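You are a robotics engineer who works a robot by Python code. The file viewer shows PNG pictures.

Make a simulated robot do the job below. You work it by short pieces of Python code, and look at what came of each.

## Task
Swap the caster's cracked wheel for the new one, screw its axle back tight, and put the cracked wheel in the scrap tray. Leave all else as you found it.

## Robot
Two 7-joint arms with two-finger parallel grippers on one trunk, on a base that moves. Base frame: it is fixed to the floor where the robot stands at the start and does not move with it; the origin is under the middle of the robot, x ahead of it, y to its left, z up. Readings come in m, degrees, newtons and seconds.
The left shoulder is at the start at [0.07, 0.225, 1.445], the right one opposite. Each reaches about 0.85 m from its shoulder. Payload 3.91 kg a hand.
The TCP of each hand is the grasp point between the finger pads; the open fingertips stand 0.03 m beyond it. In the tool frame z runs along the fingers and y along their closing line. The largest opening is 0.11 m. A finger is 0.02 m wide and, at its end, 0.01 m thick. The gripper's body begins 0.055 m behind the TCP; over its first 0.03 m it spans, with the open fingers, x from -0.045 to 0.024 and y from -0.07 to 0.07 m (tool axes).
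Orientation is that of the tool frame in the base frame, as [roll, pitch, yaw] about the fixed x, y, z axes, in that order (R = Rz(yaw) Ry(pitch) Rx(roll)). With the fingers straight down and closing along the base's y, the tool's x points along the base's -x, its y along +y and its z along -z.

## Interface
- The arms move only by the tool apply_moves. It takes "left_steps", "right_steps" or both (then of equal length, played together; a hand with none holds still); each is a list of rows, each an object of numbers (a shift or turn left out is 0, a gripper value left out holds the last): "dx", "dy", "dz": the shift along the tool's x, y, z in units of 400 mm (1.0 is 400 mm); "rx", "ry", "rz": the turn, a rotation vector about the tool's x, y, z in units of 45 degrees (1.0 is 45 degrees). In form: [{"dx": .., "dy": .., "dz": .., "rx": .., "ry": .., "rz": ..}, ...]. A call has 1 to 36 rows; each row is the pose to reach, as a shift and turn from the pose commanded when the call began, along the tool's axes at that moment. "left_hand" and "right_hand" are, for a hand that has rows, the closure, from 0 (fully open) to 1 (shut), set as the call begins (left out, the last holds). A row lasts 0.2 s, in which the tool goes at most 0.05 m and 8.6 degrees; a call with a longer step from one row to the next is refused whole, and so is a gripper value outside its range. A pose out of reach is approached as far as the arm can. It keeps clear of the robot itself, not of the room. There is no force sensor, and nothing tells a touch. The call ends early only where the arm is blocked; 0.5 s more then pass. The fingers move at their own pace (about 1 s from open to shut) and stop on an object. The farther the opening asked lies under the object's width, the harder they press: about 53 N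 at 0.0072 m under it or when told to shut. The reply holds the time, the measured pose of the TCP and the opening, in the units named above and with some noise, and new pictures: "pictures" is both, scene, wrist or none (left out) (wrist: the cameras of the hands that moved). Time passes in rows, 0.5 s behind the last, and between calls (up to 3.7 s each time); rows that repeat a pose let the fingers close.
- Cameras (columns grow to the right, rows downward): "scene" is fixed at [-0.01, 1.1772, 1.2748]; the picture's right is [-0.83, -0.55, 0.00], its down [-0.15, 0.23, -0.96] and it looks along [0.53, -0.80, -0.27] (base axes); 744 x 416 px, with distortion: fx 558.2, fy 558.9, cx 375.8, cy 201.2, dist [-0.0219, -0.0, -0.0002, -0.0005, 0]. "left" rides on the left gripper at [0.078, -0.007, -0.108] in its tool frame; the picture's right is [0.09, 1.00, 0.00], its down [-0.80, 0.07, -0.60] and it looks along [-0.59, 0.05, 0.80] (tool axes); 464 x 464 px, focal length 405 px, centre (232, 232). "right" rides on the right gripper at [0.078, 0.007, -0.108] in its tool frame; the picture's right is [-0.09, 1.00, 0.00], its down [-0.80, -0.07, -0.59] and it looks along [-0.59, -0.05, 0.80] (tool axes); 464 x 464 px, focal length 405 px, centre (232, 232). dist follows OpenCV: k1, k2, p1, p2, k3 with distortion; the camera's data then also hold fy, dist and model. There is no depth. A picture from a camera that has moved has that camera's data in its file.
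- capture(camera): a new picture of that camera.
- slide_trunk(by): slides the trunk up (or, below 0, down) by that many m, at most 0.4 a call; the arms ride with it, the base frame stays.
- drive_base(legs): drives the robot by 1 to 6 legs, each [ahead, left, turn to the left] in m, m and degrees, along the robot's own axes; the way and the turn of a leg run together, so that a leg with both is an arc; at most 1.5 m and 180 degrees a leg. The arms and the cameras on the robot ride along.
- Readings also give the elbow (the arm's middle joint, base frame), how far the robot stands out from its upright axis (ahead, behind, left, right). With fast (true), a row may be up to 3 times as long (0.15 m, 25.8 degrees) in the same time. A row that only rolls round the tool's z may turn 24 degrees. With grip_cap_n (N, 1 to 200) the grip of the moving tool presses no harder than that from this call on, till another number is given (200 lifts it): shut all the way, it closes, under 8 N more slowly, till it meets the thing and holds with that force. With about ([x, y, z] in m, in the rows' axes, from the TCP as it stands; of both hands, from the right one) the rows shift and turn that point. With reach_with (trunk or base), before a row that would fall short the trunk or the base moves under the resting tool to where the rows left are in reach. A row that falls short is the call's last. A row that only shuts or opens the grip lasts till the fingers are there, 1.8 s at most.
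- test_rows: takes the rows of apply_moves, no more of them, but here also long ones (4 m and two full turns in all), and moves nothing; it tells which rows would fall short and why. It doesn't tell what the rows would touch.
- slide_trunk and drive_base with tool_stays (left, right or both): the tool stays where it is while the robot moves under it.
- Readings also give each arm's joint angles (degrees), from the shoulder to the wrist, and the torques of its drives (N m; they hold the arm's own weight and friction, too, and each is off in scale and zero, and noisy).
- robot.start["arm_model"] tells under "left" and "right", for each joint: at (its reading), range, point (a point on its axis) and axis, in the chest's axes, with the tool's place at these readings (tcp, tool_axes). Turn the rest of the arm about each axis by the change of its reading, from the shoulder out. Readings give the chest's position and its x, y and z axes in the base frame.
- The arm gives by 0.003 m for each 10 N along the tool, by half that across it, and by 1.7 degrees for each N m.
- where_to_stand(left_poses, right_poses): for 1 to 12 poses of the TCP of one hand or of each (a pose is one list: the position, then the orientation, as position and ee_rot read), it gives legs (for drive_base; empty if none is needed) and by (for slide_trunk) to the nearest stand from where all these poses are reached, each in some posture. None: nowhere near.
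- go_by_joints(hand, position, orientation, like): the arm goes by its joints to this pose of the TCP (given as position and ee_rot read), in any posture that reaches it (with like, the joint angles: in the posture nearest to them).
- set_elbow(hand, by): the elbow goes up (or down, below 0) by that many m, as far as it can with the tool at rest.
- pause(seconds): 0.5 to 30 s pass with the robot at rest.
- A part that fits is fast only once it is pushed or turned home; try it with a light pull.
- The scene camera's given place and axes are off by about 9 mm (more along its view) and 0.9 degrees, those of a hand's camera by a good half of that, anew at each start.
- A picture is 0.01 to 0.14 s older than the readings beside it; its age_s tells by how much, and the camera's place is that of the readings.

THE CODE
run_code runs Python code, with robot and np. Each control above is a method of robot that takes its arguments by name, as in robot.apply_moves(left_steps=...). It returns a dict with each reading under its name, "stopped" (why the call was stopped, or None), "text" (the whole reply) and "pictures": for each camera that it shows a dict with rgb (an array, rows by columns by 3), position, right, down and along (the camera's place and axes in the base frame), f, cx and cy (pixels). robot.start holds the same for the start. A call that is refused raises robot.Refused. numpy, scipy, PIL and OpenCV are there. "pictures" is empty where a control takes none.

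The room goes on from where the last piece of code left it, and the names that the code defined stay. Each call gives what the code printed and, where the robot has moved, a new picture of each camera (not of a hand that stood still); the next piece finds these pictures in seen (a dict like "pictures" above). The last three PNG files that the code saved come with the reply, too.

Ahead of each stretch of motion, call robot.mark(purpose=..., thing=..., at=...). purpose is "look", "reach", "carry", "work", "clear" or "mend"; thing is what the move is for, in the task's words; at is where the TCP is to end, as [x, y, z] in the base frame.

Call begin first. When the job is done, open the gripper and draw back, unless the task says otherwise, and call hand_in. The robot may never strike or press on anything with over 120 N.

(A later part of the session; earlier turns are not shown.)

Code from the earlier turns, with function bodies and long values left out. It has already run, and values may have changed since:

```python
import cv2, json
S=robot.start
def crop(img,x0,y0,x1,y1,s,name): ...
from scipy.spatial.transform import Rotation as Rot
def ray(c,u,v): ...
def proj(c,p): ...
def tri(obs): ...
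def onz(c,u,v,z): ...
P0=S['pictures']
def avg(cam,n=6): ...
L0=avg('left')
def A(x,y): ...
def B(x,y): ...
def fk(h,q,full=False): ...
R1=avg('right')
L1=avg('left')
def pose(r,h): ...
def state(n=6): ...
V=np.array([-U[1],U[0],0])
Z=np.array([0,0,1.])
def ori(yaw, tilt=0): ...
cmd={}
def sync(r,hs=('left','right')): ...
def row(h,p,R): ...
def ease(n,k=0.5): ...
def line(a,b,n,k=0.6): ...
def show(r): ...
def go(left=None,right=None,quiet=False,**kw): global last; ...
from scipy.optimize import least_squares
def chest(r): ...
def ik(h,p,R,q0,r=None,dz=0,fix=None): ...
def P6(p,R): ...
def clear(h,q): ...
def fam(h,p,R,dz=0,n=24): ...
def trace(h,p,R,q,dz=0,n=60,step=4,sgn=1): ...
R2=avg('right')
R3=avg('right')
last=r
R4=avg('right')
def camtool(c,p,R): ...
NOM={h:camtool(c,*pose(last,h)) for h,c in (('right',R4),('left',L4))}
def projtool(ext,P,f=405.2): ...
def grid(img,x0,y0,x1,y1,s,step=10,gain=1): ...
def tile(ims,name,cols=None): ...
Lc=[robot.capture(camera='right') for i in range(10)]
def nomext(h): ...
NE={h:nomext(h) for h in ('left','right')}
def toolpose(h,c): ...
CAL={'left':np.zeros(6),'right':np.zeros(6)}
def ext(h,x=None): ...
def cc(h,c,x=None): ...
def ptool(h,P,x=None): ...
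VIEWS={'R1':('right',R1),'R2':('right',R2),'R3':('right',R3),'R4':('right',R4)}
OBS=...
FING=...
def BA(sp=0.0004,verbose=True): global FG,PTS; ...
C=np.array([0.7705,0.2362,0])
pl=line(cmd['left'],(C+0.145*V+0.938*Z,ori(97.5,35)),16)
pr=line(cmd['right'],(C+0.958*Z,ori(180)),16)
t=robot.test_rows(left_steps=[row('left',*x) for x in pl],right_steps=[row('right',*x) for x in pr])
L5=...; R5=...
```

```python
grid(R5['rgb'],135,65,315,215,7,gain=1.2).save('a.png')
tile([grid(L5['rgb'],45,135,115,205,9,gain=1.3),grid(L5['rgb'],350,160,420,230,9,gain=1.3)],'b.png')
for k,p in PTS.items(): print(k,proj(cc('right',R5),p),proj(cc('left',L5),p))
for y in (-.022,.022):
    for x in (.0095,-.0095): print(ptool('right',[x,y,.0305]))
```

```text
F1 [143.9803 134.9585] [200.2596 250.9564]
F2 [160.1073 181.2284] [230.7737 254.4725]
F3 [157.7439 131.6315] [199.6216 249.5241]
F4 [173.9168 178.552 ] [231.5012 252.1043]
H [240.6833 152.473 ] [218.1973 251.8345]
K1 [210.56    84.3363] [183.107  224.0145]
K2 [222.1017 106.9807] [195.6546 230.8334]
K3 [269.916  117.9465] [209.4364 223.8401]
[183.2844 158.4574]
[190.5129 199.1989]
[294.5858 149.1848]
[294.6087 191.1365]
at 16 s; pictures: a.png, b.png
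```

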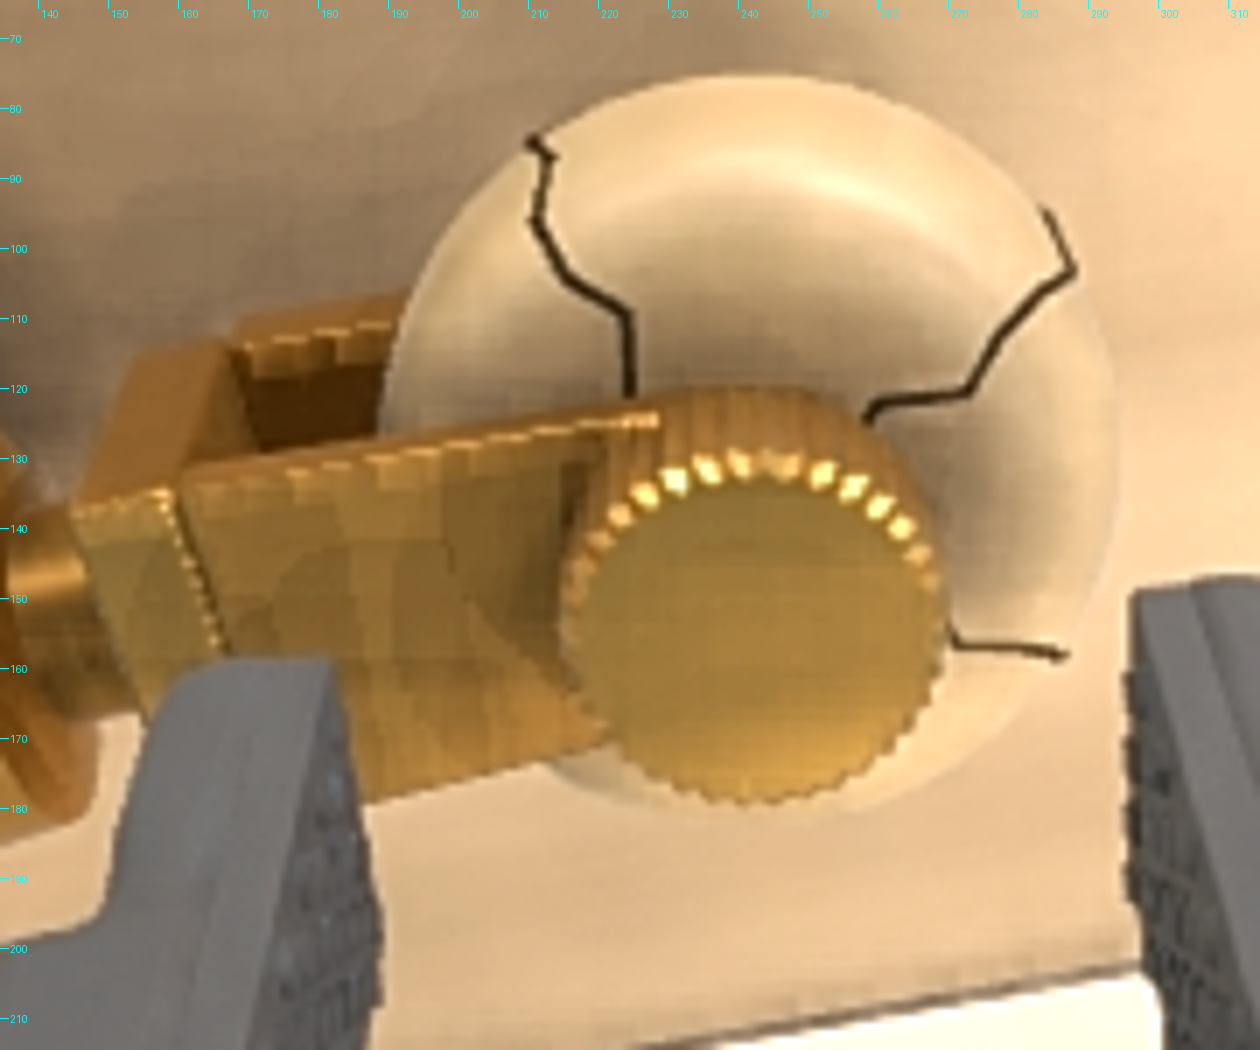

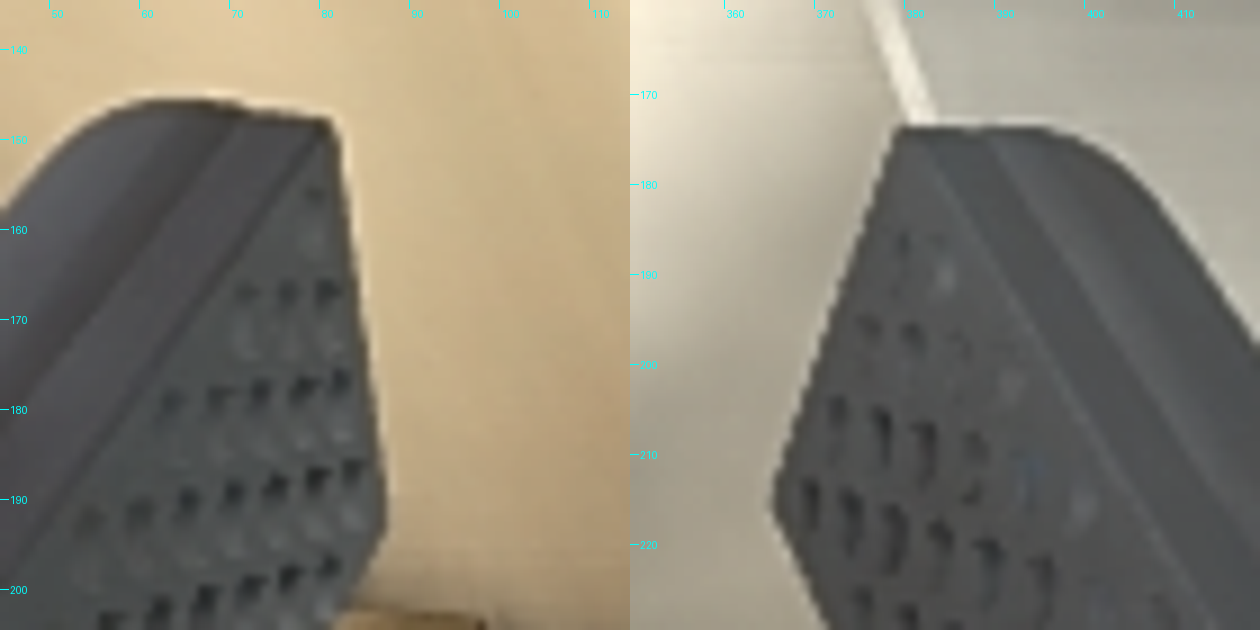

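```python
VIEWS.update(R5=('right',R5),L5=('left',L5),L1=('left',L1),L0=('left',L0))
OBS['R5']=dict(F1=(145.5,137.7),F3=(159.5,134.3),K1=(213.3,86.7),K2=(224,109.3),K3=(272.8,120.4),H=(241.8,154.7),K4=(287.7,103),K5=(286.5,158.3),K6=(271,156.7))
OBS['R4'].update(K4=(288.2,156.5),K5=(277.2,194));OBS['R3'].update(K4=(275,110.3),K5=(266.2,143))
OBS['L5']=dict(H=(213,267.7))
FING['right']+=[((1,-.022),(181.7,158.6)),((1,.022),(296.3,149))]
FING['left']=[((1,-.0551),(81.6,147.8)),((-1,-.0551),(87.6,192.5)),((1,.0551),(379.3,173.6)),((-1,.0551),(365.2,216))]
import inspect
def BA(sp=0.0004,verbose=True,res=False):
    global PTS,FG
    names=sorted({k for o in OBS.values() for k in o if sum(k in oo for oo in OBS.values())>1});vs=list(OBS)
    X0=[tri([(cc(*VIEWS[v]),*OBS[v][k]) for v in vs if k in OBS[v]])[0] for k in names]
    x0=np.r_[CAL['right'],CAL['left'],0.01,0.03,0,np.ravel(X0),np.zeros(6*len(vs))]
    TP={v:toolpose(*VIEWS[v]) for v in vs}
    def f(x,pr=False):
        cal={'right':x[:6],'left':x[6:12]};X=dict(zip(names,x[15:15+3*len(names)].reshape(-1,3)));D=x[15+3*len(names):].reshape(-1,6);e=[]
        for v,d in zip(vs,D):
            h=VIEWS[v][0];p,R=TP[v];R=Rot.from_rotvec(d[3:]).as_matrix()@R;ks=[k for k in OBS[v] if k in X]
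            if ks:
                ee=ptool(h,(np.array([X[k] for k in ks])-p-d[:3])@R,cal[h])-np.array([OBS[v][k] for k in ks]);e+=list(ee.ravel()/0.5)
                if pr: print(v,{k:tuple(np.round(a,1).tolist()) for k,a in zip(ks,ee) if abs(a).max()>.7})
            e+=list(d[:3]/sp)+list(d[3:]/0.001)
        for h in cal:
            for (sx,y),uv in FING[h]:
                ee=ptool(h,[sx*x[12],y+np.sign(y)*x[14],x[13]],cal[h])-uv;e+=list(ee/0.7)
                if pr: print(h,sx,y,ee)
            e+=list(cal[h][:3]/0.005)+list(cal[h][3:]/0.008)
        e+=[(x[12]-.01)/.001,(x[13]-.03)/.001,x[14]/.001]
        return np.array(e)
    s=least_squares(f,x0,x_scale=0.001,loss='soft_l1',f_scale=2);x=s.x;CAL['right']=x[:6];CAL['left']=x[6:12];FG=x[12:15]
    PTS=dict(zip(names,x[15:15+3*len(names)].reshape(-1,3)))
    sd=np.sqrt(np.diag(np.linalg.inv(s.jac.T@s.jac)))
    if res: f(x,True)
    if verbose:
        print('chi2',2*s.cost,len(s.fun)-len(x));print('R',x[:6],sd[:6]);print('L',x[6:12],sd[6:12]);print('finger',FG)
        for i,k in enumerate(names): print(k,PTS[k],sd[15+3*i:18+3*i])
        print({v:np.round(d[:3]*1000,1) for v,d in zip(vs,x[15+3*len(names):].reshape(-1,6))})
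BA(res=True)
for k,p in PTS.items(): print(k,proj(cc('left',L5),p))
```

```text
R2 {}
R3 {}
R4 {}
R1 {}
R5 {}
L5 {}
right 1 -0.0551 [-0.1927 -0.4217]
right -1 -0.0551 [-0.1221 -0.1127]
right 1 0.0551 [0.0264 0.4615]
right -1 0.0551 [ 0.0553 -0.3109]
right 1 -0.022 [ 0.3956 -0.0643]
right 1 0.022 [-0.1492  0.0522]
left 1 -0.0551 [-0.0433 -0.0911]
left -1 -0.0551 [0.1007 0.5718]
left 1 0.0551 [0.2243 0.0166]
left -1 0.0551 [-0.0928 -0.2087]
chi2 44.36381765089148 74
R [ 0.0039 -0.0036 -0.0114 -0.0013 -0.0017  0.0022] [0.0008 0.0007 0.0014 0.0036 0.0038 0.0022]
L [-0.0008  0.0015 -0.0005  0.0115 -0.005  -0.0084] [0.0012 0.0011 0.0013 0.0077 0.0065 0.0026]
finger [0.0097 0.03   0.001 ]
F1 [0.7629 0.1918 0.8993] [0.0007 0.0005 0.0016]
F2 [0.7875 0.195  0.9002] [0.0009 0.0005 0.0018]
F3 [0.7615 0.1988 0.9   ] [0.0007 0.0005 0.0016]
F4 [0.7865 0.2023 0.9002] [0.0009 0.0005 0.0018]
H [0.7678 0.2363 0.9155] [0.0006 0.0004 0.0013]
K1 [0.7454 0.2253 0.889 ] [0.0008 0.0005 0.0017]
K2 [0.7541 0.2296 0.8955] [0.0008 0.0005 0.0019]
K3 [0.761  0.2515 0.8961] [0.0008 0.0005 0.0018]
K4 [0.7548 0.259  0.8917] [0.0013 0.0007 0.0032]
K5 [0.7818 0.258  0.894 ] [0.0016 0.0007 0.0032]
{'R2': array([-0.9, -0.3, -0.3]), 'R3': array([ 0.1, -0.2,  0.1]), 'R4': array([0.3, 0.8, 0.3]), 'R1': array([0.7, 0.3, 0.3]), 'R5': array([-0.2, -0.5, -0.2]), 'L5': array([-0.2,  0. , -0.2])}
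F1 [199.0449 259.3534]
F2 [230.0343 262.7955]
F3 [198.3926 257.8441]
F4 [230.7035 260.5298]
H [212.5809 267.1468]
K1 [182.1376 231.4919]
K2 [194.0588 239.6664]
K3 [208.2692 232.1889]
K4 [201.1167 220.9585]
K5 [241.4098 229.9059]
at 16 s; pictures: none, as the robot has not moved
```

```python
from PIL import ImageDraw
def circ(c,r,n=48,R=np.eye(3)):
    a=np.linspace(0,2*np.pi,n+1);return np.array(c)+r*(np.c_[np.cos(a),np.sin(a),0*a])@R.T
def over(h,c,box,s,curves,gain=1.2):
    im=grid(c['rgb'],*box,s,gain=gain);d=ImageDraw.Draw(im);k=cc(h,c)
    for P,col in curves:
        uv=[tuple((proj(k,p)-box[:2]+.5)*s) for p in P]
        if len(uv)==1: x,y=uv[0];d.ellipse([x-2,y-2,x+2,y+2],fill=col)
        else: d.line(uv,fill=col,width=1)
    return im
def fingers(p,R,w):
    return [(np.array([p+R@[x,s*(w/2+.001+t),z] for x,t,z in [(.01,0,0),(.01,0,.03),(-.01,0,.03),(-.01,0,0)]]),'red') for s in (1,-1)]
H=PTS['H'];p,R=toolpose('right',R5)
cv=[(circ(H,.0115),'lime'),(circ(H-.012*Z,.012),'lime'),(circ(H-.0265*Z,.0238),'cyan')]+[([PTS[k]],'blue') for k in PTS]+fingers(p,R,.044)
tile([over('left',L5,(165,185,265,300),7,cv),over('right',R5,(175,65,305,200),6,cv)],'a.png')
```

```text
at 16 s; pictures: a.png
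```

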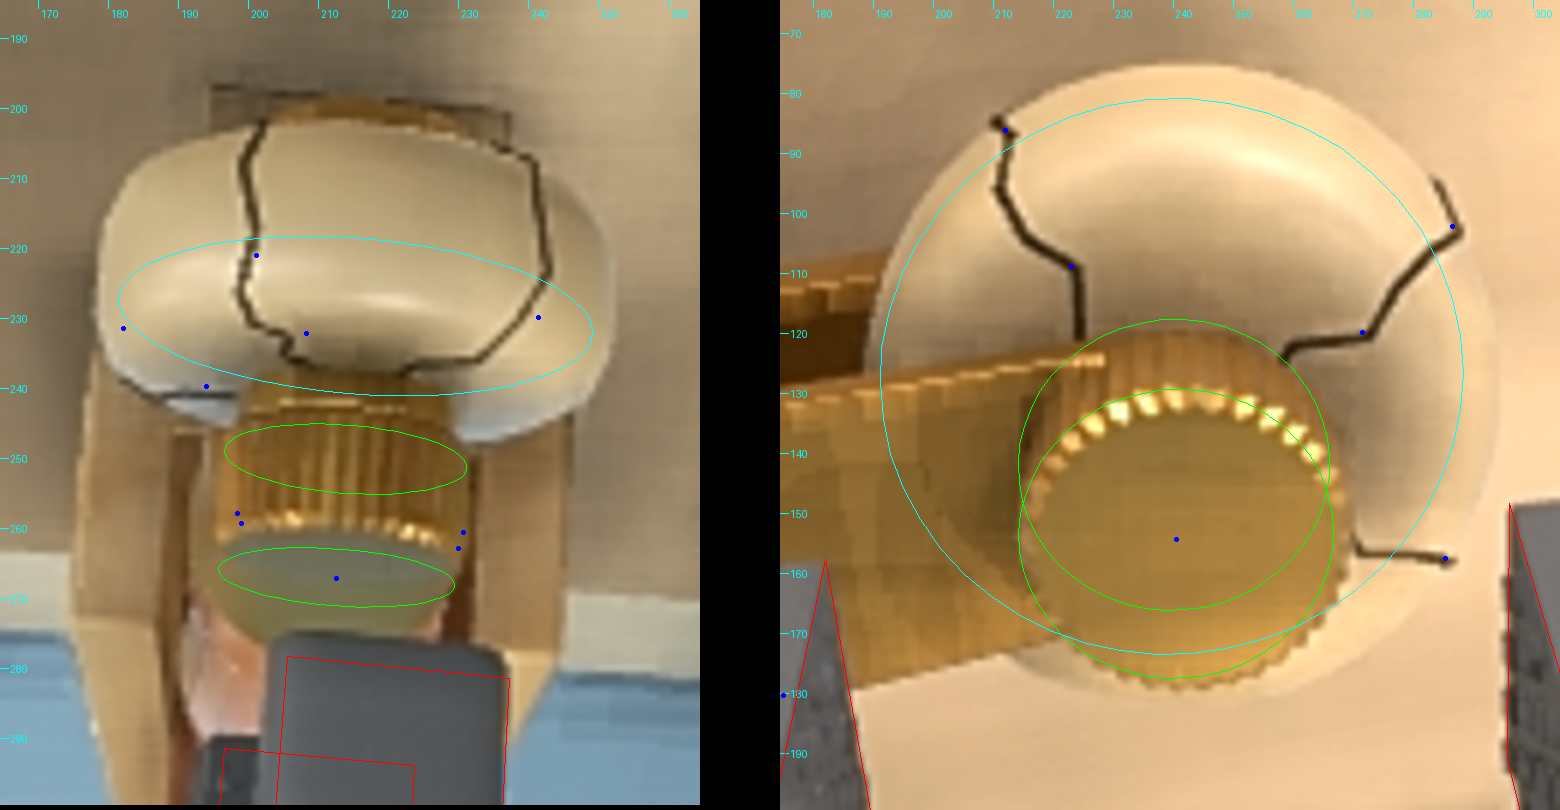

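```python
OBS['L5']=dict(H=(213.2,264.7))
p,R=toolpose('right',R5);pL,RL=toolpose('left',L5)
KN={'left':[(RL.T@(p+R@[.01,-.023,.03]-pL),(193,289.4)),(RL.T@(p+R@[0,.028,.03]-pL),(219.5,275.3))],'right':[]}
def BA(sp=0.0004,verbose=True,res=False):
    global PTS,FG
    names=sorted({k for o in OBS.values() for k in o if sum(k in oo for oo in OBS.values())>1});vs=list(OBS)
    X0=[tri([(cc(*VIEWS[v]),*OBS[v][k]) for v in vs if k in OBS[v]])[0] for k in names]
    x0=np.r_[CAL['right'],CAL['left'],0.01,0.03,0,np.ravel(X0),np.zeros(6*len(vs))]
    TP={v:toolpose(*VIEWS[v]) for v in vs}
    def f(x,pr=False):
        cal={'right':x[:6],'left':x[6:12]};X=dict(zip(names,x[15:15+3*len(names)].reshape(-1,3)));D=x[15+3*len(names):].reshape(-1,6);e=[]
        for v,d in zip(vs,D):
            h=VIEWS[v][0];p,R=TP[v];R=Rot.from_rotvec(d[3:]).as_matrix()@R;ks=[k for k in OBS[v] if k in X]
            if ks:
                ee=ptool(h,(np.array([X[k] for k in ks])-p-d[:3])@R,cal[h])-np.array([OBS[v][k] for k in ks]);e+=list(ee.ravel()/0.5)
                if pr: print(v,{k:tuple(np.round(a,1).tolist()) for k,a in zip(ks,ee) if abs(a).max()>.7})
            e+=list(d[:3]/sp)+list(d[3:]/0.001)
        for h in cal:
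            for (sx,y),uv in FING[h]:
                ee=ptool(h,[sx*x[12],y+np.sign(y)*x[14],x[13]],cal[h])-uv;e+=list(ee/0.7)
            for P,uv in KN[h]:
                ee=ptool(h,P,cal[h])-uv;e+=list(ee/0.8)
                if pr: print('kn',ee)
            e+=list(cal[h][:3]/0.005)+list(cal[h][3:]/0.008)
        e+=[(x[12]-.01)/.001,(x[13]-.03)/.001,x[14]/.001]
        return np.array(e)
    s=least_squares(f,x0,x_scale=0.001,loss='soft_l1',f_scale=2);x=s.x;CAL['right']=x[:6];CAL['left']=x[6:12];FG=x[12:15]
    PTS=dict(zip(names,x[15:15+3*len(names)].reshape(-1,3)))
    sd=np.sqrt(np.diag(np.linalg.inv(s.jac.T@s.jac)))
    if res: f(x,True)
    if verbose:
        print('chi2',2*s.cost,len(s.fun)-len(x));print('R',x[:6],sd[:6]);print('L',x[6:12],sd[6:12]);print('finger',FG)
        for i,k in enumerate(names): print(k,PTS[k],sd[15+3*i:18+3*i])
        print({v:np.round(d[:3]*1000,1) for v,d in zip(vs,x[15+3*len(names):].reshape(-1,6))})
BA(res=True)
H=PTS['H']
cv=[(circ(H,.0115),'lime'),(circ(H-.012*Z,.012),'lime'),(circ(H-.0265*Z,.025),'cyan')]+[([PTS[k]],'blue') for k in PTS]+fingers(p,R,.044)
tile([over('left',L5,(165,185,265,300),7,cv),over('right',R5,(175,65,305,200),6,cv)],'a.png')
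```

```text
R2 {}
R3 {}
R4 {}
R1 {}
R5 {}
L5 {}
kn [ 0.9686 -0.1443]
kn [1.5744 0.8433]
chi2 53.66579463082201 78
R [ 0.0039 -0.0033 -0.0121 -0.0029 -0.0029  0.0021] [0.0008 0.0007 0.0012 0.0035 0.0038 0.0022]
L [-0.0004 -0.0015 -0.0008  0.0052  0.0116 -0.0076] [0.0008 0.0009 0.0013 0.0046 0.0047 0.0026]
finger [0.0097 0.0288 0.0009]
F1 [0.7635 0.1917 0.8998] [0.0007 0.0005 0.0014]
F2 [0.7881 0.195  0.9007] [0.0009 0.0005 0.0016]
F3 [0.7621 0.1987 0.9005] [0.0007 0.0005 0.0014]
F4 [0.7871 0.2022 0.9008] [0.0009 0.0005 0.0016]
H [0.7691 0.2364 0.9146] [0.0005 0.0004 0.0007]
K1 [0.746  0.2253 0.8894] [0.0007 0.0005 0.0015]
K2 [0.7547 0.2296 0.8958] [0.0008 0.0005 0.0016]
K3 [0.7616 0.2516 0.8964] [0.0008 0.0005 0.0016]
K4 [0.7556 0.2592 0.8917] [0.0013 0.0006 0.003 ]
K5 [0.7827 0.2581 0.8941] [0.0016 0.0007 0.0031]
{'R2': array([-0.9, -0.4, -0.3]), 'R3': array([ 0.1, -0.1,  0.1]), 'R4': array([0.3, 0.8, 0.3]), 'R1': array([0.7, 0.2, 0.3]), 'R5': array([-0. , -0.4, -0.2]), 'L5': array([-0.4, -0. , -0.2])}
at 16 s; pictures: a.png
```

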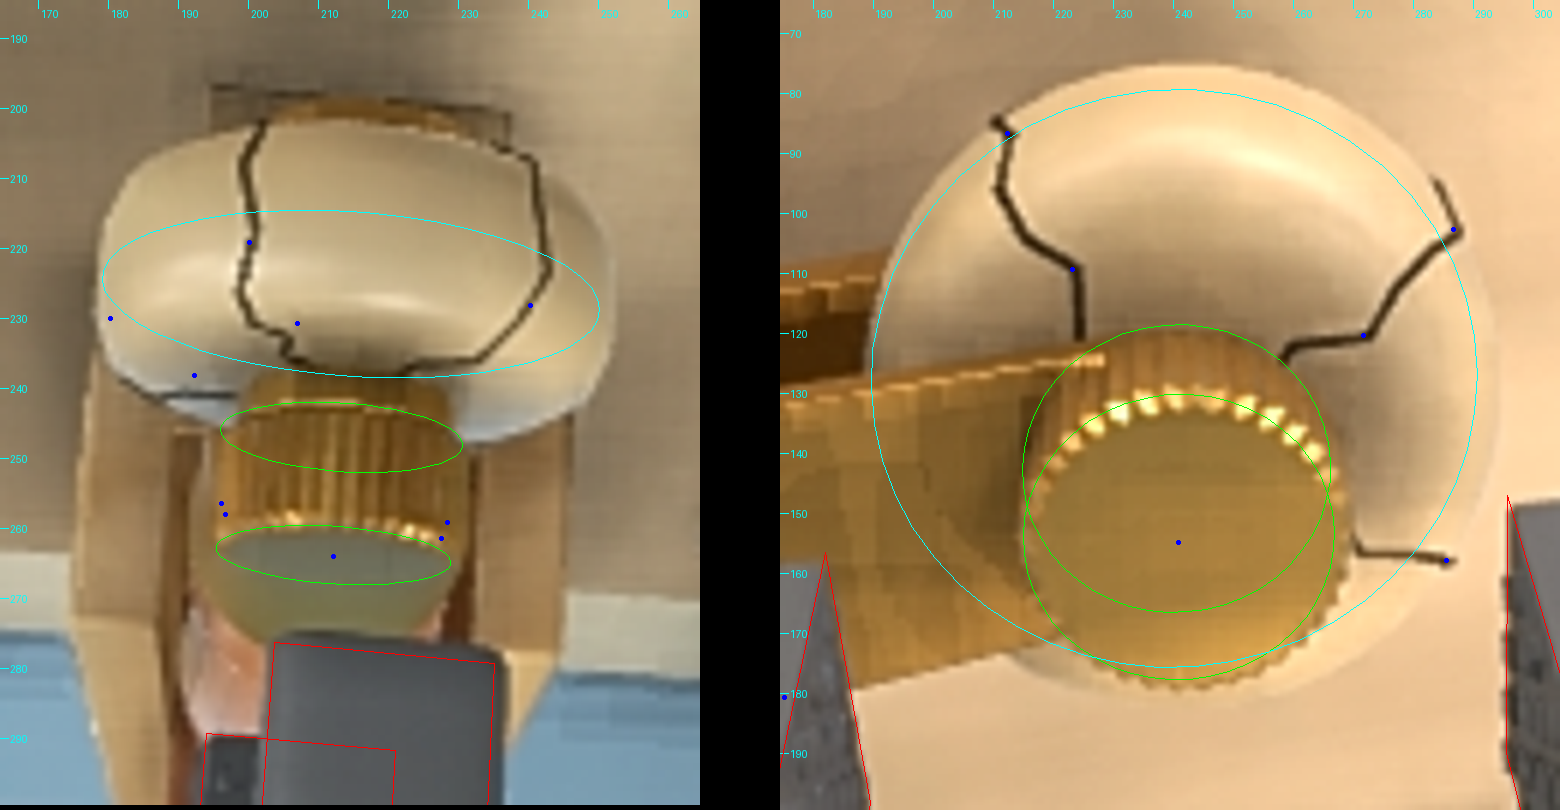

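```python
def true(h): return toolpose(h,robot.capture(camera=h)['pictures'][h])
def resync(h):
    p,R=true(h);cmd[h]=(p,R);return p,R
C=np.array([0.7702,0.2365,0]);ZG=0.934
print(resync('right'),resync('left'))
robot.mark(purpose="reach",thing="caster's axle",at=(C+ZG*Z).tolist())
r=go(right=line(cmd['right'],(C+ZG*Z,ori(180)),4),right_hand=0.66)
R6=avg('right');L6=avg('left');p,R=toolpose('right',R6);print(p,Rot.from_matrix(R).as_euler('xyz',degrees=True),toolpose('left',L6)[0])
cv=[(circ(C+.9146*Z,.012),'lime')]+fingers(p,R,r['right_grip_width'])
tile([over('left',L6,(165,185,265,300),7,cv),over('right',R6,(175,85,315,220),6,cv)],'a.png')
```

```text
(array([0.7709, 0.2359, 0.9587]), array([[-1.    , -0.0027, -0.0014],
       [-0.0027,  1.    , -0.0034],
       [ 0.0014, -0.0034, -1.    ]])) (array([0.752 , 0.3794, 0.9375]), array([[-0.1106,  0.9908,  0.0784],
       [ 0.8107,  0.1356, -0.5696],
       [-0.575 ,  0.0006, -0.8182]]))
t 16.6 stopped None
left [0.7525, 0.3791, 0.9365] [179.8, 35.1, 97.7] w 0.1102 q [75.3, 32.7, -106.0, 74.6, -39.0, 19.6, 45.7] tau [16.55, 2.14, 7.06, 1.15, 0.47, 0.2, -0.27] err mm [ 0.5 -0.3 -1. ]
right [0.7691, 0.235, 0.933] [179.9, 0.2, -179.8] w 0.0373 q [82.0, 13.4, -110.3, 66.5, -66.2, 1.0, 151.9] tau [17.39, -0.36, 6.8, -0.02, 0.05, 0.0, 0.0] err mm [-1.1 -1.5 -1. ]
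[0.7685 0.2358 0.9338] [ 179.911     0.2106 -179.8775] [0.752  0.3793 0.9372]
at 17 s; pictures: scene, right, a.png
```

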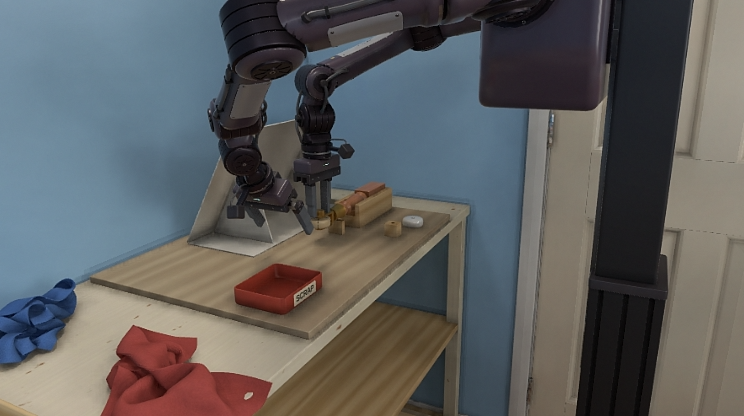

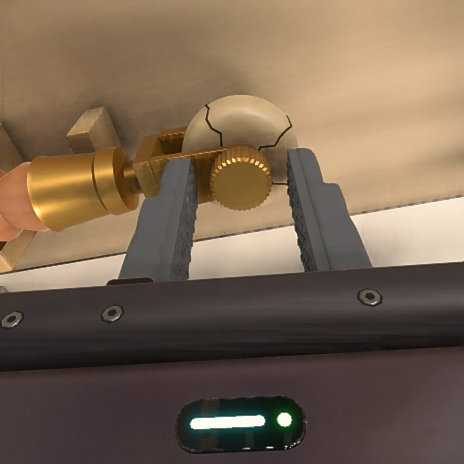

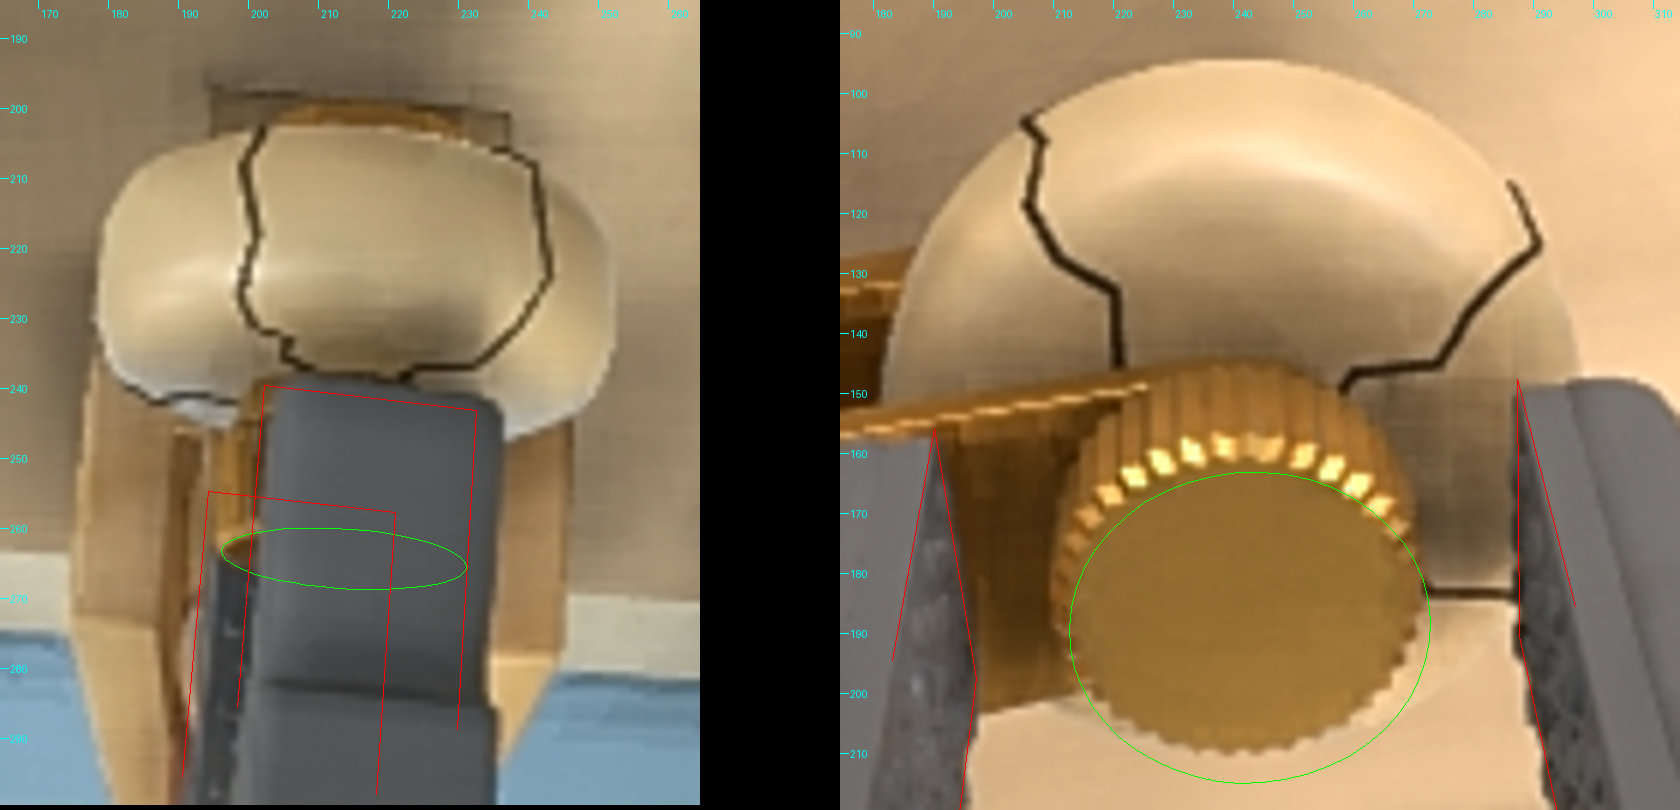

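```python
def roll(h,angles,dz=None,**kw):
    # angles: anticlockwise seen from above, degrees from the present commanded pose
    global last
    rows=[dict(rz=float(-a/45)) for a in angles]
    if dz is not None:
        for q,d in zip(rows,dz): q['dz']=float(-d/0.4)
    r=robot.apply_moves(**{h+'_steps':rows},**kw);last=r
    p,R=cmd[h];cmd[h]=(p-(R[:,2]*dz[-1] if dz is not None else 0),R@Rot.from_euler('z',-angles[-1],degrees=True).as_matrix())
    print('t',r['t'],r['stopped'],r[h+'_position'],r[h+'_ee_rot'],'w',r[h+'_grip_width'],'q',r[h+'_joint angles'],'tau',r[h+'_joint torques'])
    if r['stopped'] or 'short' in r['text'] or 'reach' in r['text']: print(r['text'])
    return r
print(robot.test_rows(right_steps=[dict(rz=-a/45) for a in range(20,321,20)])['text'])
robot.mark(purpose="work",thing="caster's axle",at=(C+ZG*Z).tolist())
r=roll('right',[0],right_hand=0.87)
R7=avg('right',3)
r=roll('right',[3,8,16,26,38,50,60])
R8=avg('right');L8=avg('left')
tile([grid(R7['rgb'],160,85,320,230,5),grid(R8['rgb'],160,85,320,230,5),grid(L8['rgb'],165,185,265,300,6)],'a.png')
```

```text
every row is in reach
t 17.4 None [0.7696, 0.2352, 0.9333] [179.9, 0.2, -179.8] w 0.0231 q [82.0, 13.2, -110.3, 66.2, -66.3, 1.1, 151.8] tau [17.08, -0.95, 6.74, -0.32, 0.01, 0.13, 0.01]
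t 19.2 None [0.7692, 0.2354, 0.9334] [179.8, 0.2, -119.9] w 0.0232 q [88.1, 10.5, -122.3, 68.5, -58.2, 9.6, 98.5] tau [16.82, 1.19, 4.56, -1.63, -0.45, -0.29, -0.01]
at 19 s; pictures: scene, right
```

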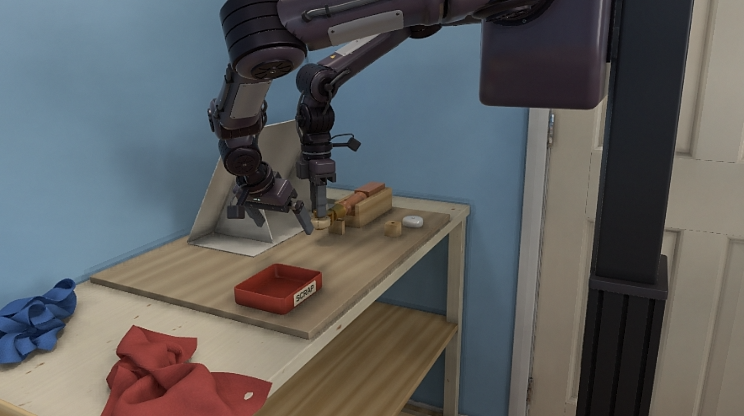

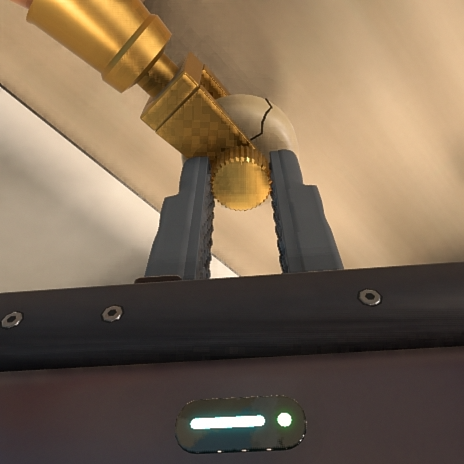

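View /workdir/runs/start0/a.png

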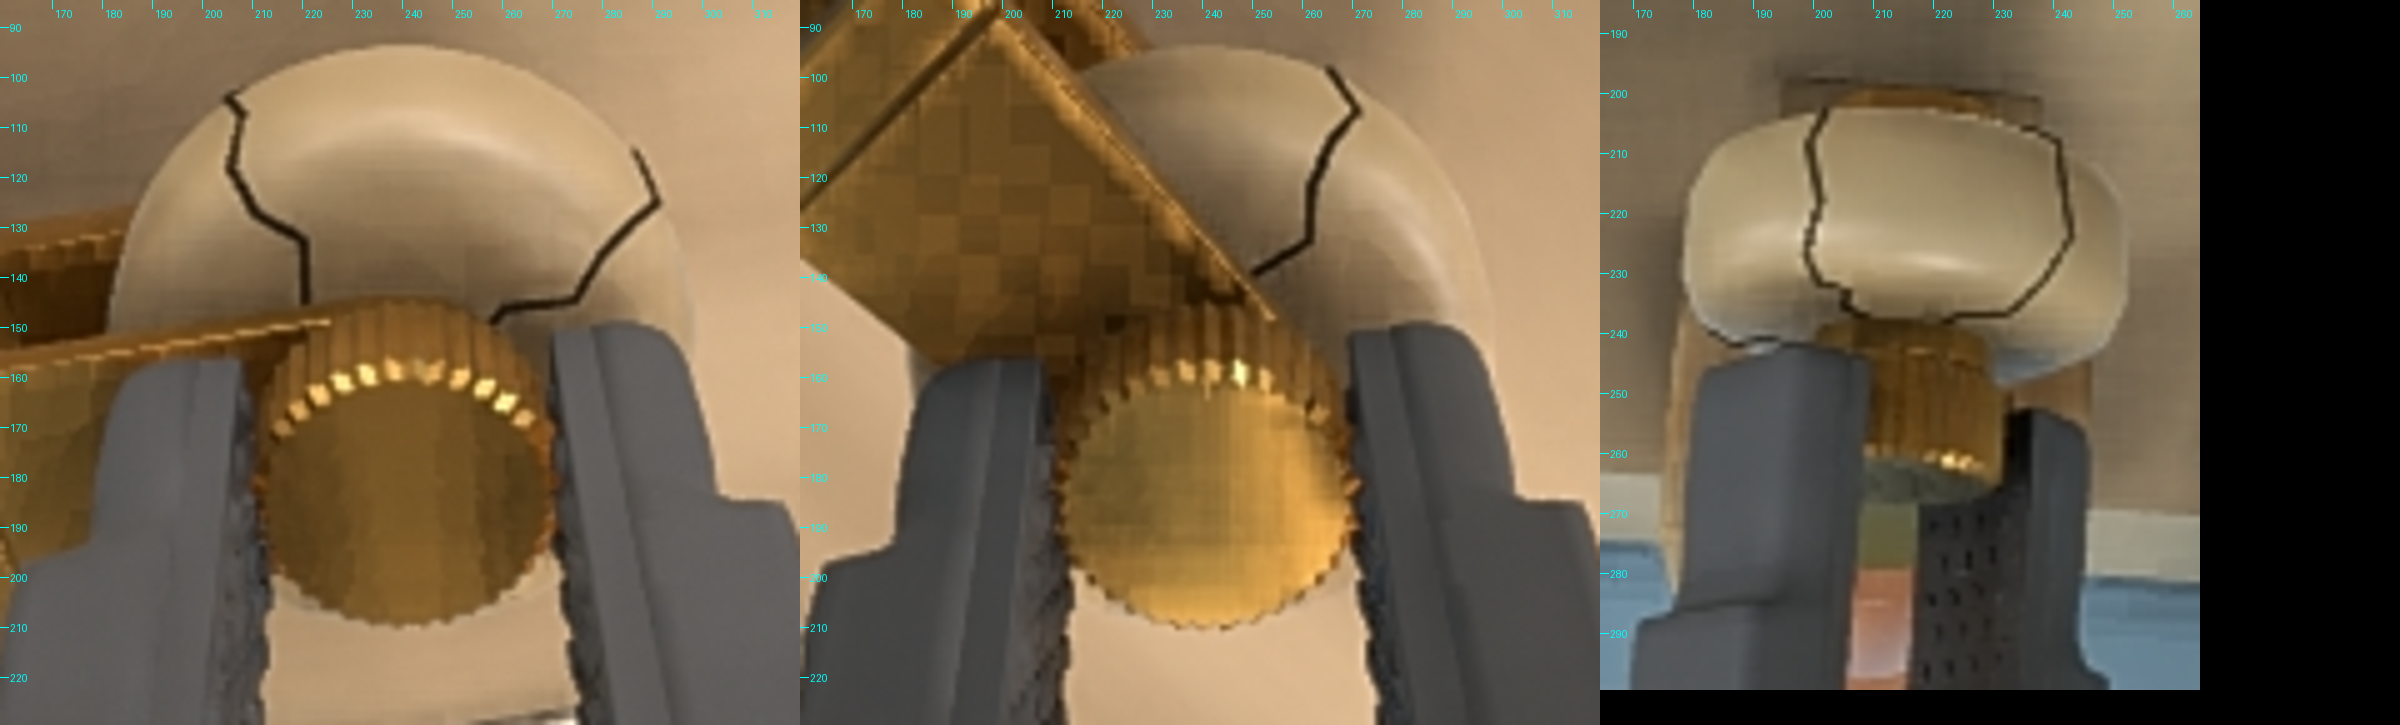

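```python
def stroke(total,vmax=22):
    n=int(np.ceil(abs(total)/vmax))+2
    w=np.ones(n);w[0]=w[-1]=.35;w[1]=w[-2]=.75
    return list(np.cumsum(w)/w.sum()*total)
a=stroke(250);print(np.round(a),robot.test_rows(right_steps=[dict(rz=-x/45) for x in a])['text'])
r=roll('right',a)
R9=avg('right');L9=avg('left')
tile([grid(R9['rgb'],160,85,320,230,5),grid(L9['rgb'],165,185,265,300,6)],'a.png')
```

```text
[  7.  23.  43.  64.  84. 105. 125. 145. 166. 186. 207. 227. 243. 250.] every row is in reach
t 22.3 None [0.7698, 0.2352, 0.934] [179.8, 0.1, 130.1] w 0.0232 q [93.1, 7.5, -131.8, 70.8, -50.7, 15.1, -145.1] tau [15.37, -0.04, 4.32, -1.65, 0.09, 0.02, -0.05]
at 22 s; pictures: scene, right, a.png
```

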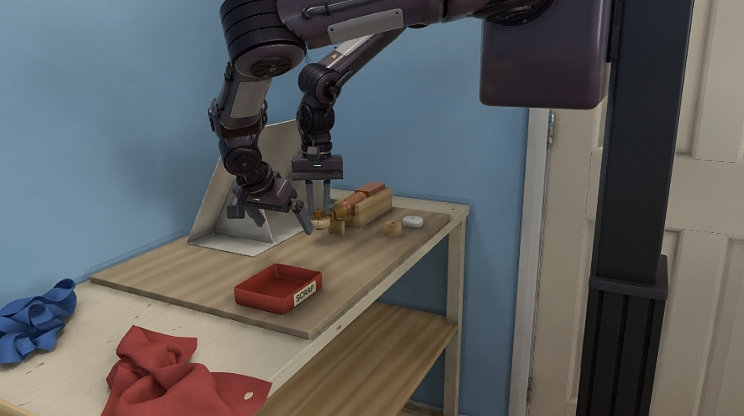

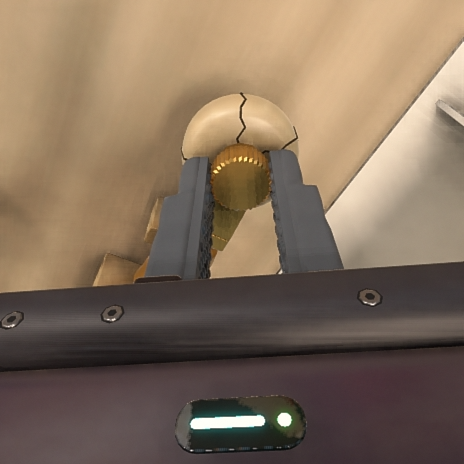

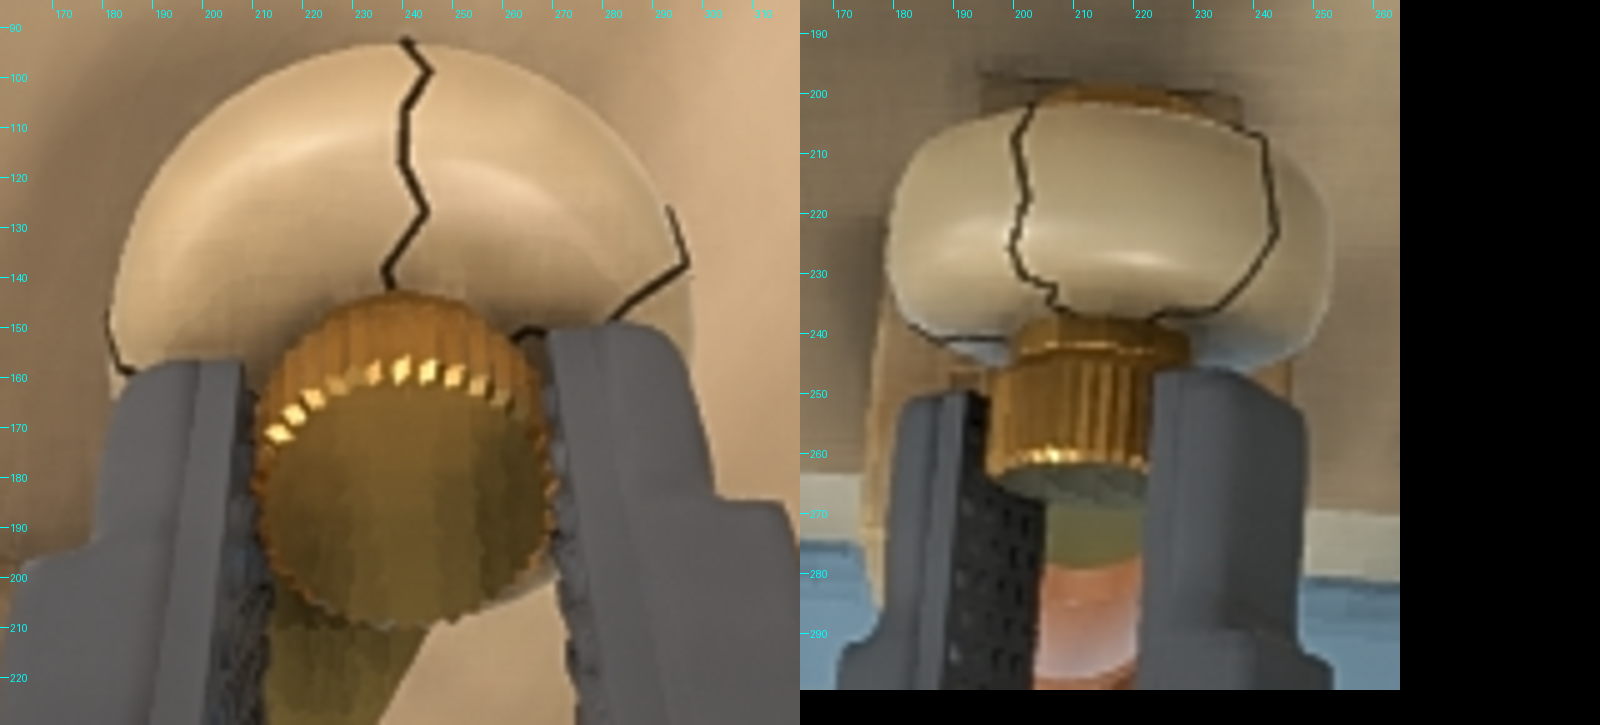

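```python
def gray(c): return c['rgb'].astype(np.float32).mean(2)
def reg(a,b,box,mode=cv2.MOTION_TRANSLATION):
    x0,y0,x1,y1=box;T=gray(a)[y0:y1,x0:x1];W_=np.array([[1,0,x0],[0,1,y0]],np.float32)
    cc_,W_=cv2.findTransformECC(T,gray(b),W_,mode,(cv2.TERM_CRITERIA_EPS|cv2.TERM_CRITERIA_COUNT,100,1e-6),None,1)
    return np.array([W_[0,2]-x0,W_[1,2]-y0]),cc_
def lprof(c,cols=(208,219)):
    d,_=reg(L5,c,(185,195,248,236))
    im=cv2.warpAffine(c['rgb'].astype(np.float32),np.array([[1,0,-d[0]],[0,1,-d[1]]],np.float32),(464,464),flags=cv2.INTER_CUBIC)
    return d,im
def headrow(c,cols=(208,219)):
    d,im=lprof(c);s=im[:,cols[0]:cols[1]].mean(1);k=(s[:,0]-s[:,2])/(s.sum(1))
    i=255+np.argmin(np.diff(k[255:285]));g=-np.diff(k)[i-2:i+3];g=np.maximum(g,0)
    return round(float((g*(np.arange(i-2,i+3)+.5)).sum()/g.sum()),2),np.round(d,2)
for c in (L5,L8,L9): print(headrow(c))
print('px/mm',np.diff([proj(cc('left',L5),C+.012*V+z*Z) for z in (.914,.915)],axis=0))
tile([grid(np.clip(lprof(c)[1],0,255).astype(np.uint8),190,228,240,278,10,gain=1.4) for c in (L5,L8,L9)],'a.png')
```

```text
(260.16, array([0., 0.], dtype=float32))
(260.12, array([0.18, 0.45], dtype=float32))
(262.35, array([ 1.14, -0.03], dtype=float32))
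px/mm [[-0.1003  1.4726]]
at 22 s; pictures: a.png
```

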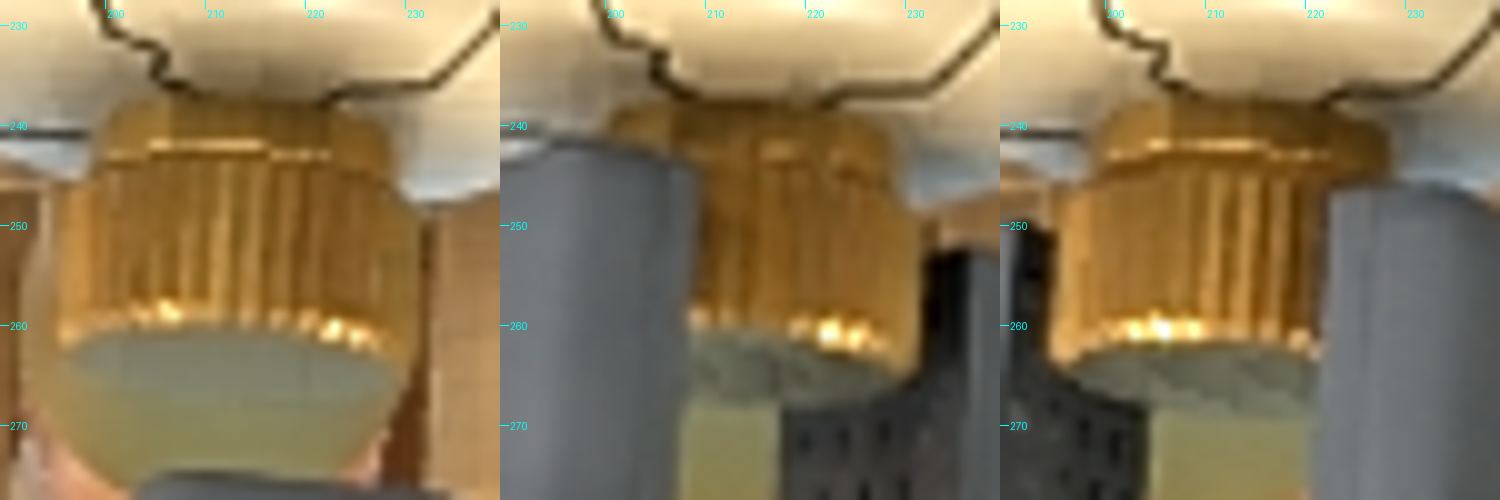

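```python
OPEN=0.68;SHUT=0.87
def rewind(total,dz):
    a=[0]+stroke(total,23);d=[0]+[dz]*(len(a)-1)
    if abs(a[1])>8.4: a=[0,np.sign(total)*8]+a[1:];d=[0]+[dz]*(len(a)-1)
    return roll('right',a,d,right_hand=OPEN)
def turn(total,dz0,dz1,vmax=22):
    a=stroke(total,vmax);d=[dz0]*(len(a)-1)+[dz1]
    return roll('right',[0]+a,[0]+d,right_hand=SHUT)
robot.mark(purpose="work",thing="caster's axle",at=(C+(ZG+.003)*Z).tolist())
r=rewind(-310,0.0016)
R10=avg('right');L10=avg('left');print(headrow(L10))
r=turn(315,0.0008,0.002)
R11=avg('right');L11=avg('left');print(headrow(L11))
tile([grid(R10['rgb'],170,85,310,230,4),grid(R11['rgb'],170,85,310,230,4)]+[grid(np.clip(lprof(c)[1],0,255).astype(np.uint8),180,220,250,290,8,gain=1.4) for c in (L10,L11)],'a.png',2)
```

```text
t 26.3 None [0.7688, 0.2361, 0.9346] [180.0, 0.1, 179.8] w 0.0352 q [69.3, 15.1, -86.3, 61.6, -78.1, -16.8, 141.5] tau [16.98, -0.69, 6.68, 1.78, 0.03, 0.13, -0.03]
(277.9, array([ 0.26, -0.47], dtype=float32))
t 30.8 None [0.7691, 0.2365, 0.9352] [179.8, 0.0, 135.0] w 0.0232 q [92.2, 7.9, -130.2, 70.5, -52.0, 14.0, -150.9] tau [17.42, -0.01, 5.74, -1.63, 0.18, 0.18, 0.03]
(261.78, array([0.76, 0.86], dtype=float32))
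at 31 s; pictures: scene, right, a.png
```

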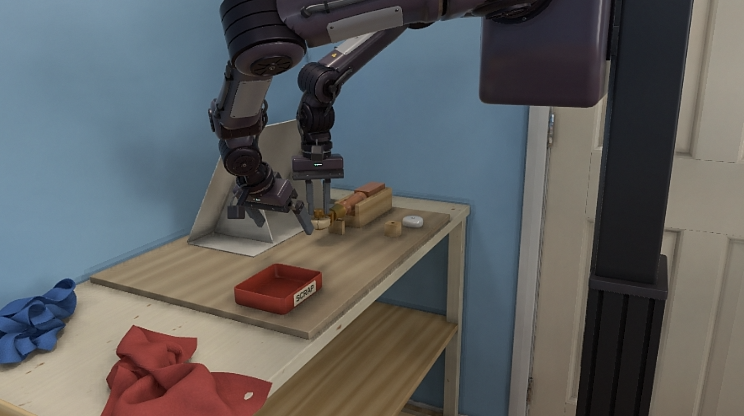

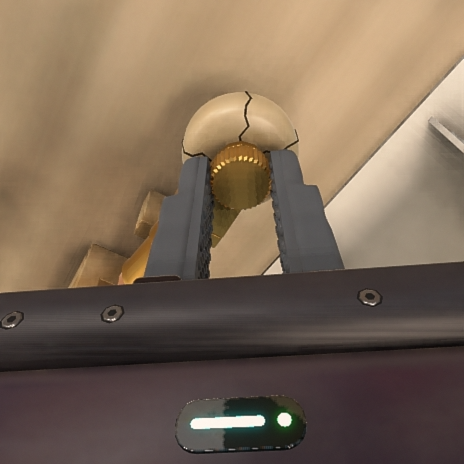

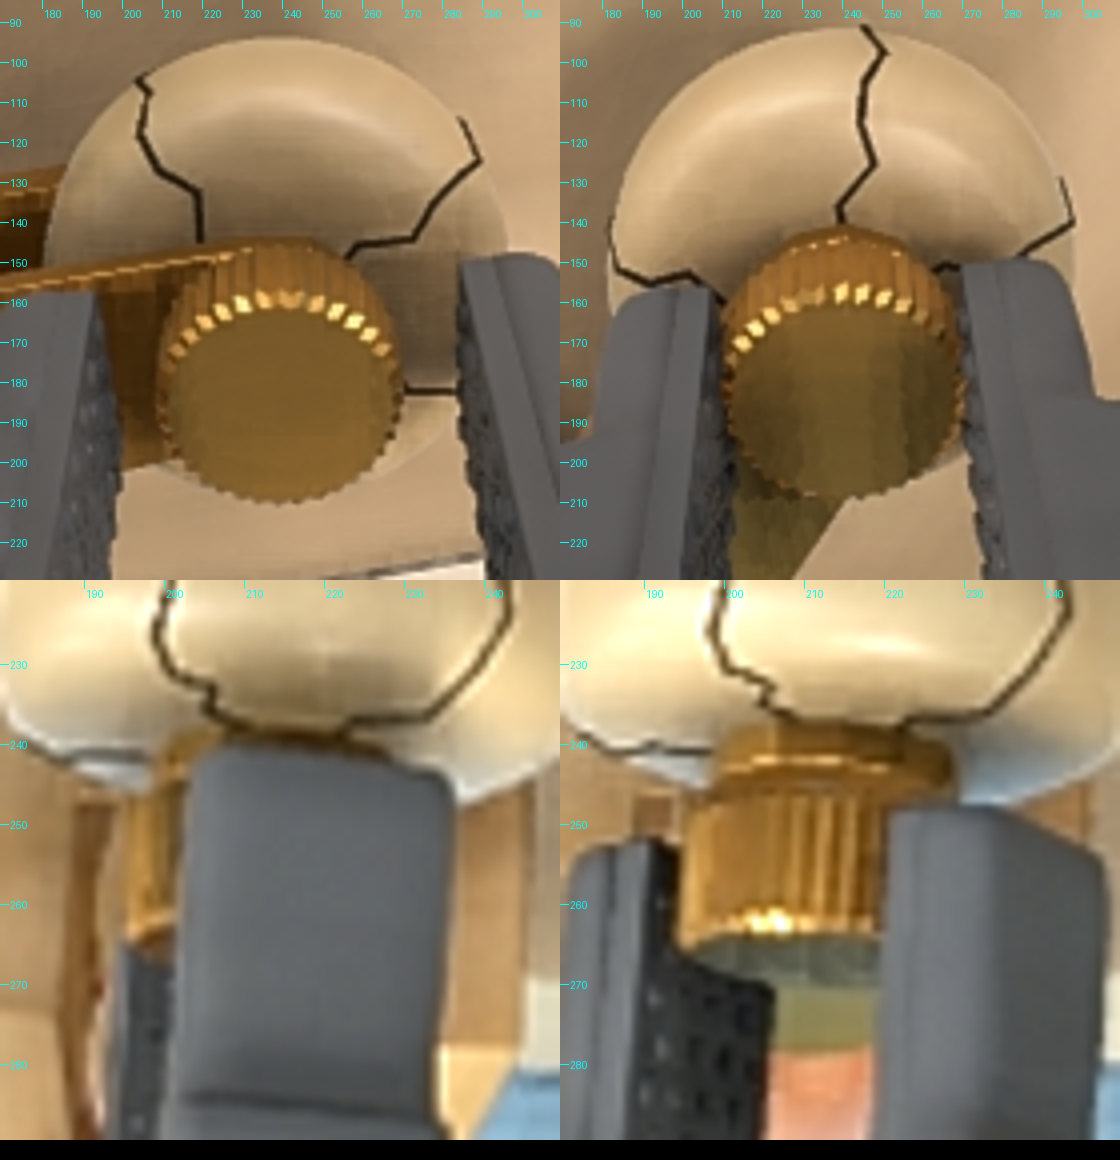

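```python
def hl(c):
    d,im=lprof(c);s=im[250:285,203:209].mean((1,2));i=np.argmax(s);w=s[i-2:i+3]-s[i-2:i+3].min()
    return round(250+float((w*np.arange(i-2,i+3)).sum()/w.sum()),2),np.round(d,2)
print([hl(c) for c in (L5,L9,L11)])
r=rewind(-315,-0.0006)
R12=avg('right',3)
r=turn(315,0.0008,0.0025)
R13=avg('right');L13=avg('left');print(hl(L13),cmd['right'][0])
tile([grid(R12['rgb'],170,85,310,230,4),grid(R13['rgb'],170,85,310,230,4)]+[grid(np.clip(lprof(c)[1],0,255).astype(np.uint8),180,220,250,290,8,gain=1.4) for c in (L11,L13)],'a.png',2)
```

```text
[(259.03, array([0., 0.], dtype=float32)), (260.36, array([ 1.14, -0.03], dtype=float32)), (262.18, array([0.76, 0.86], dtype=float32))]
t 35.0 None [0.7692, 0.2349, 0.9351] [179.9, 0.2, 179.8] w 0.0354 q [70.3, 15.1, -88.5, 61.6, -77.0, -15.1, 142.0] tau [16.85, -1.04, 6.78, 1.82, 0.04, 0.01, 0.03]
t 39.5 None [0.7685, 0.2368, 0.9374] [180.0, -0.2, 134.8] w 0.023 q [93.2, 7.6, -131.4, 71.0, -51.1, 15.3, -149.9] tau [18.74, 0.21, 6.42, -2.16, 0.03, 0.1, 0.03]
(263.72, array([-0.18,  0.96], dtype=float32)) [0.7702 0.2365 0.9395]
at 39 s; pictures: scene, a.png
```

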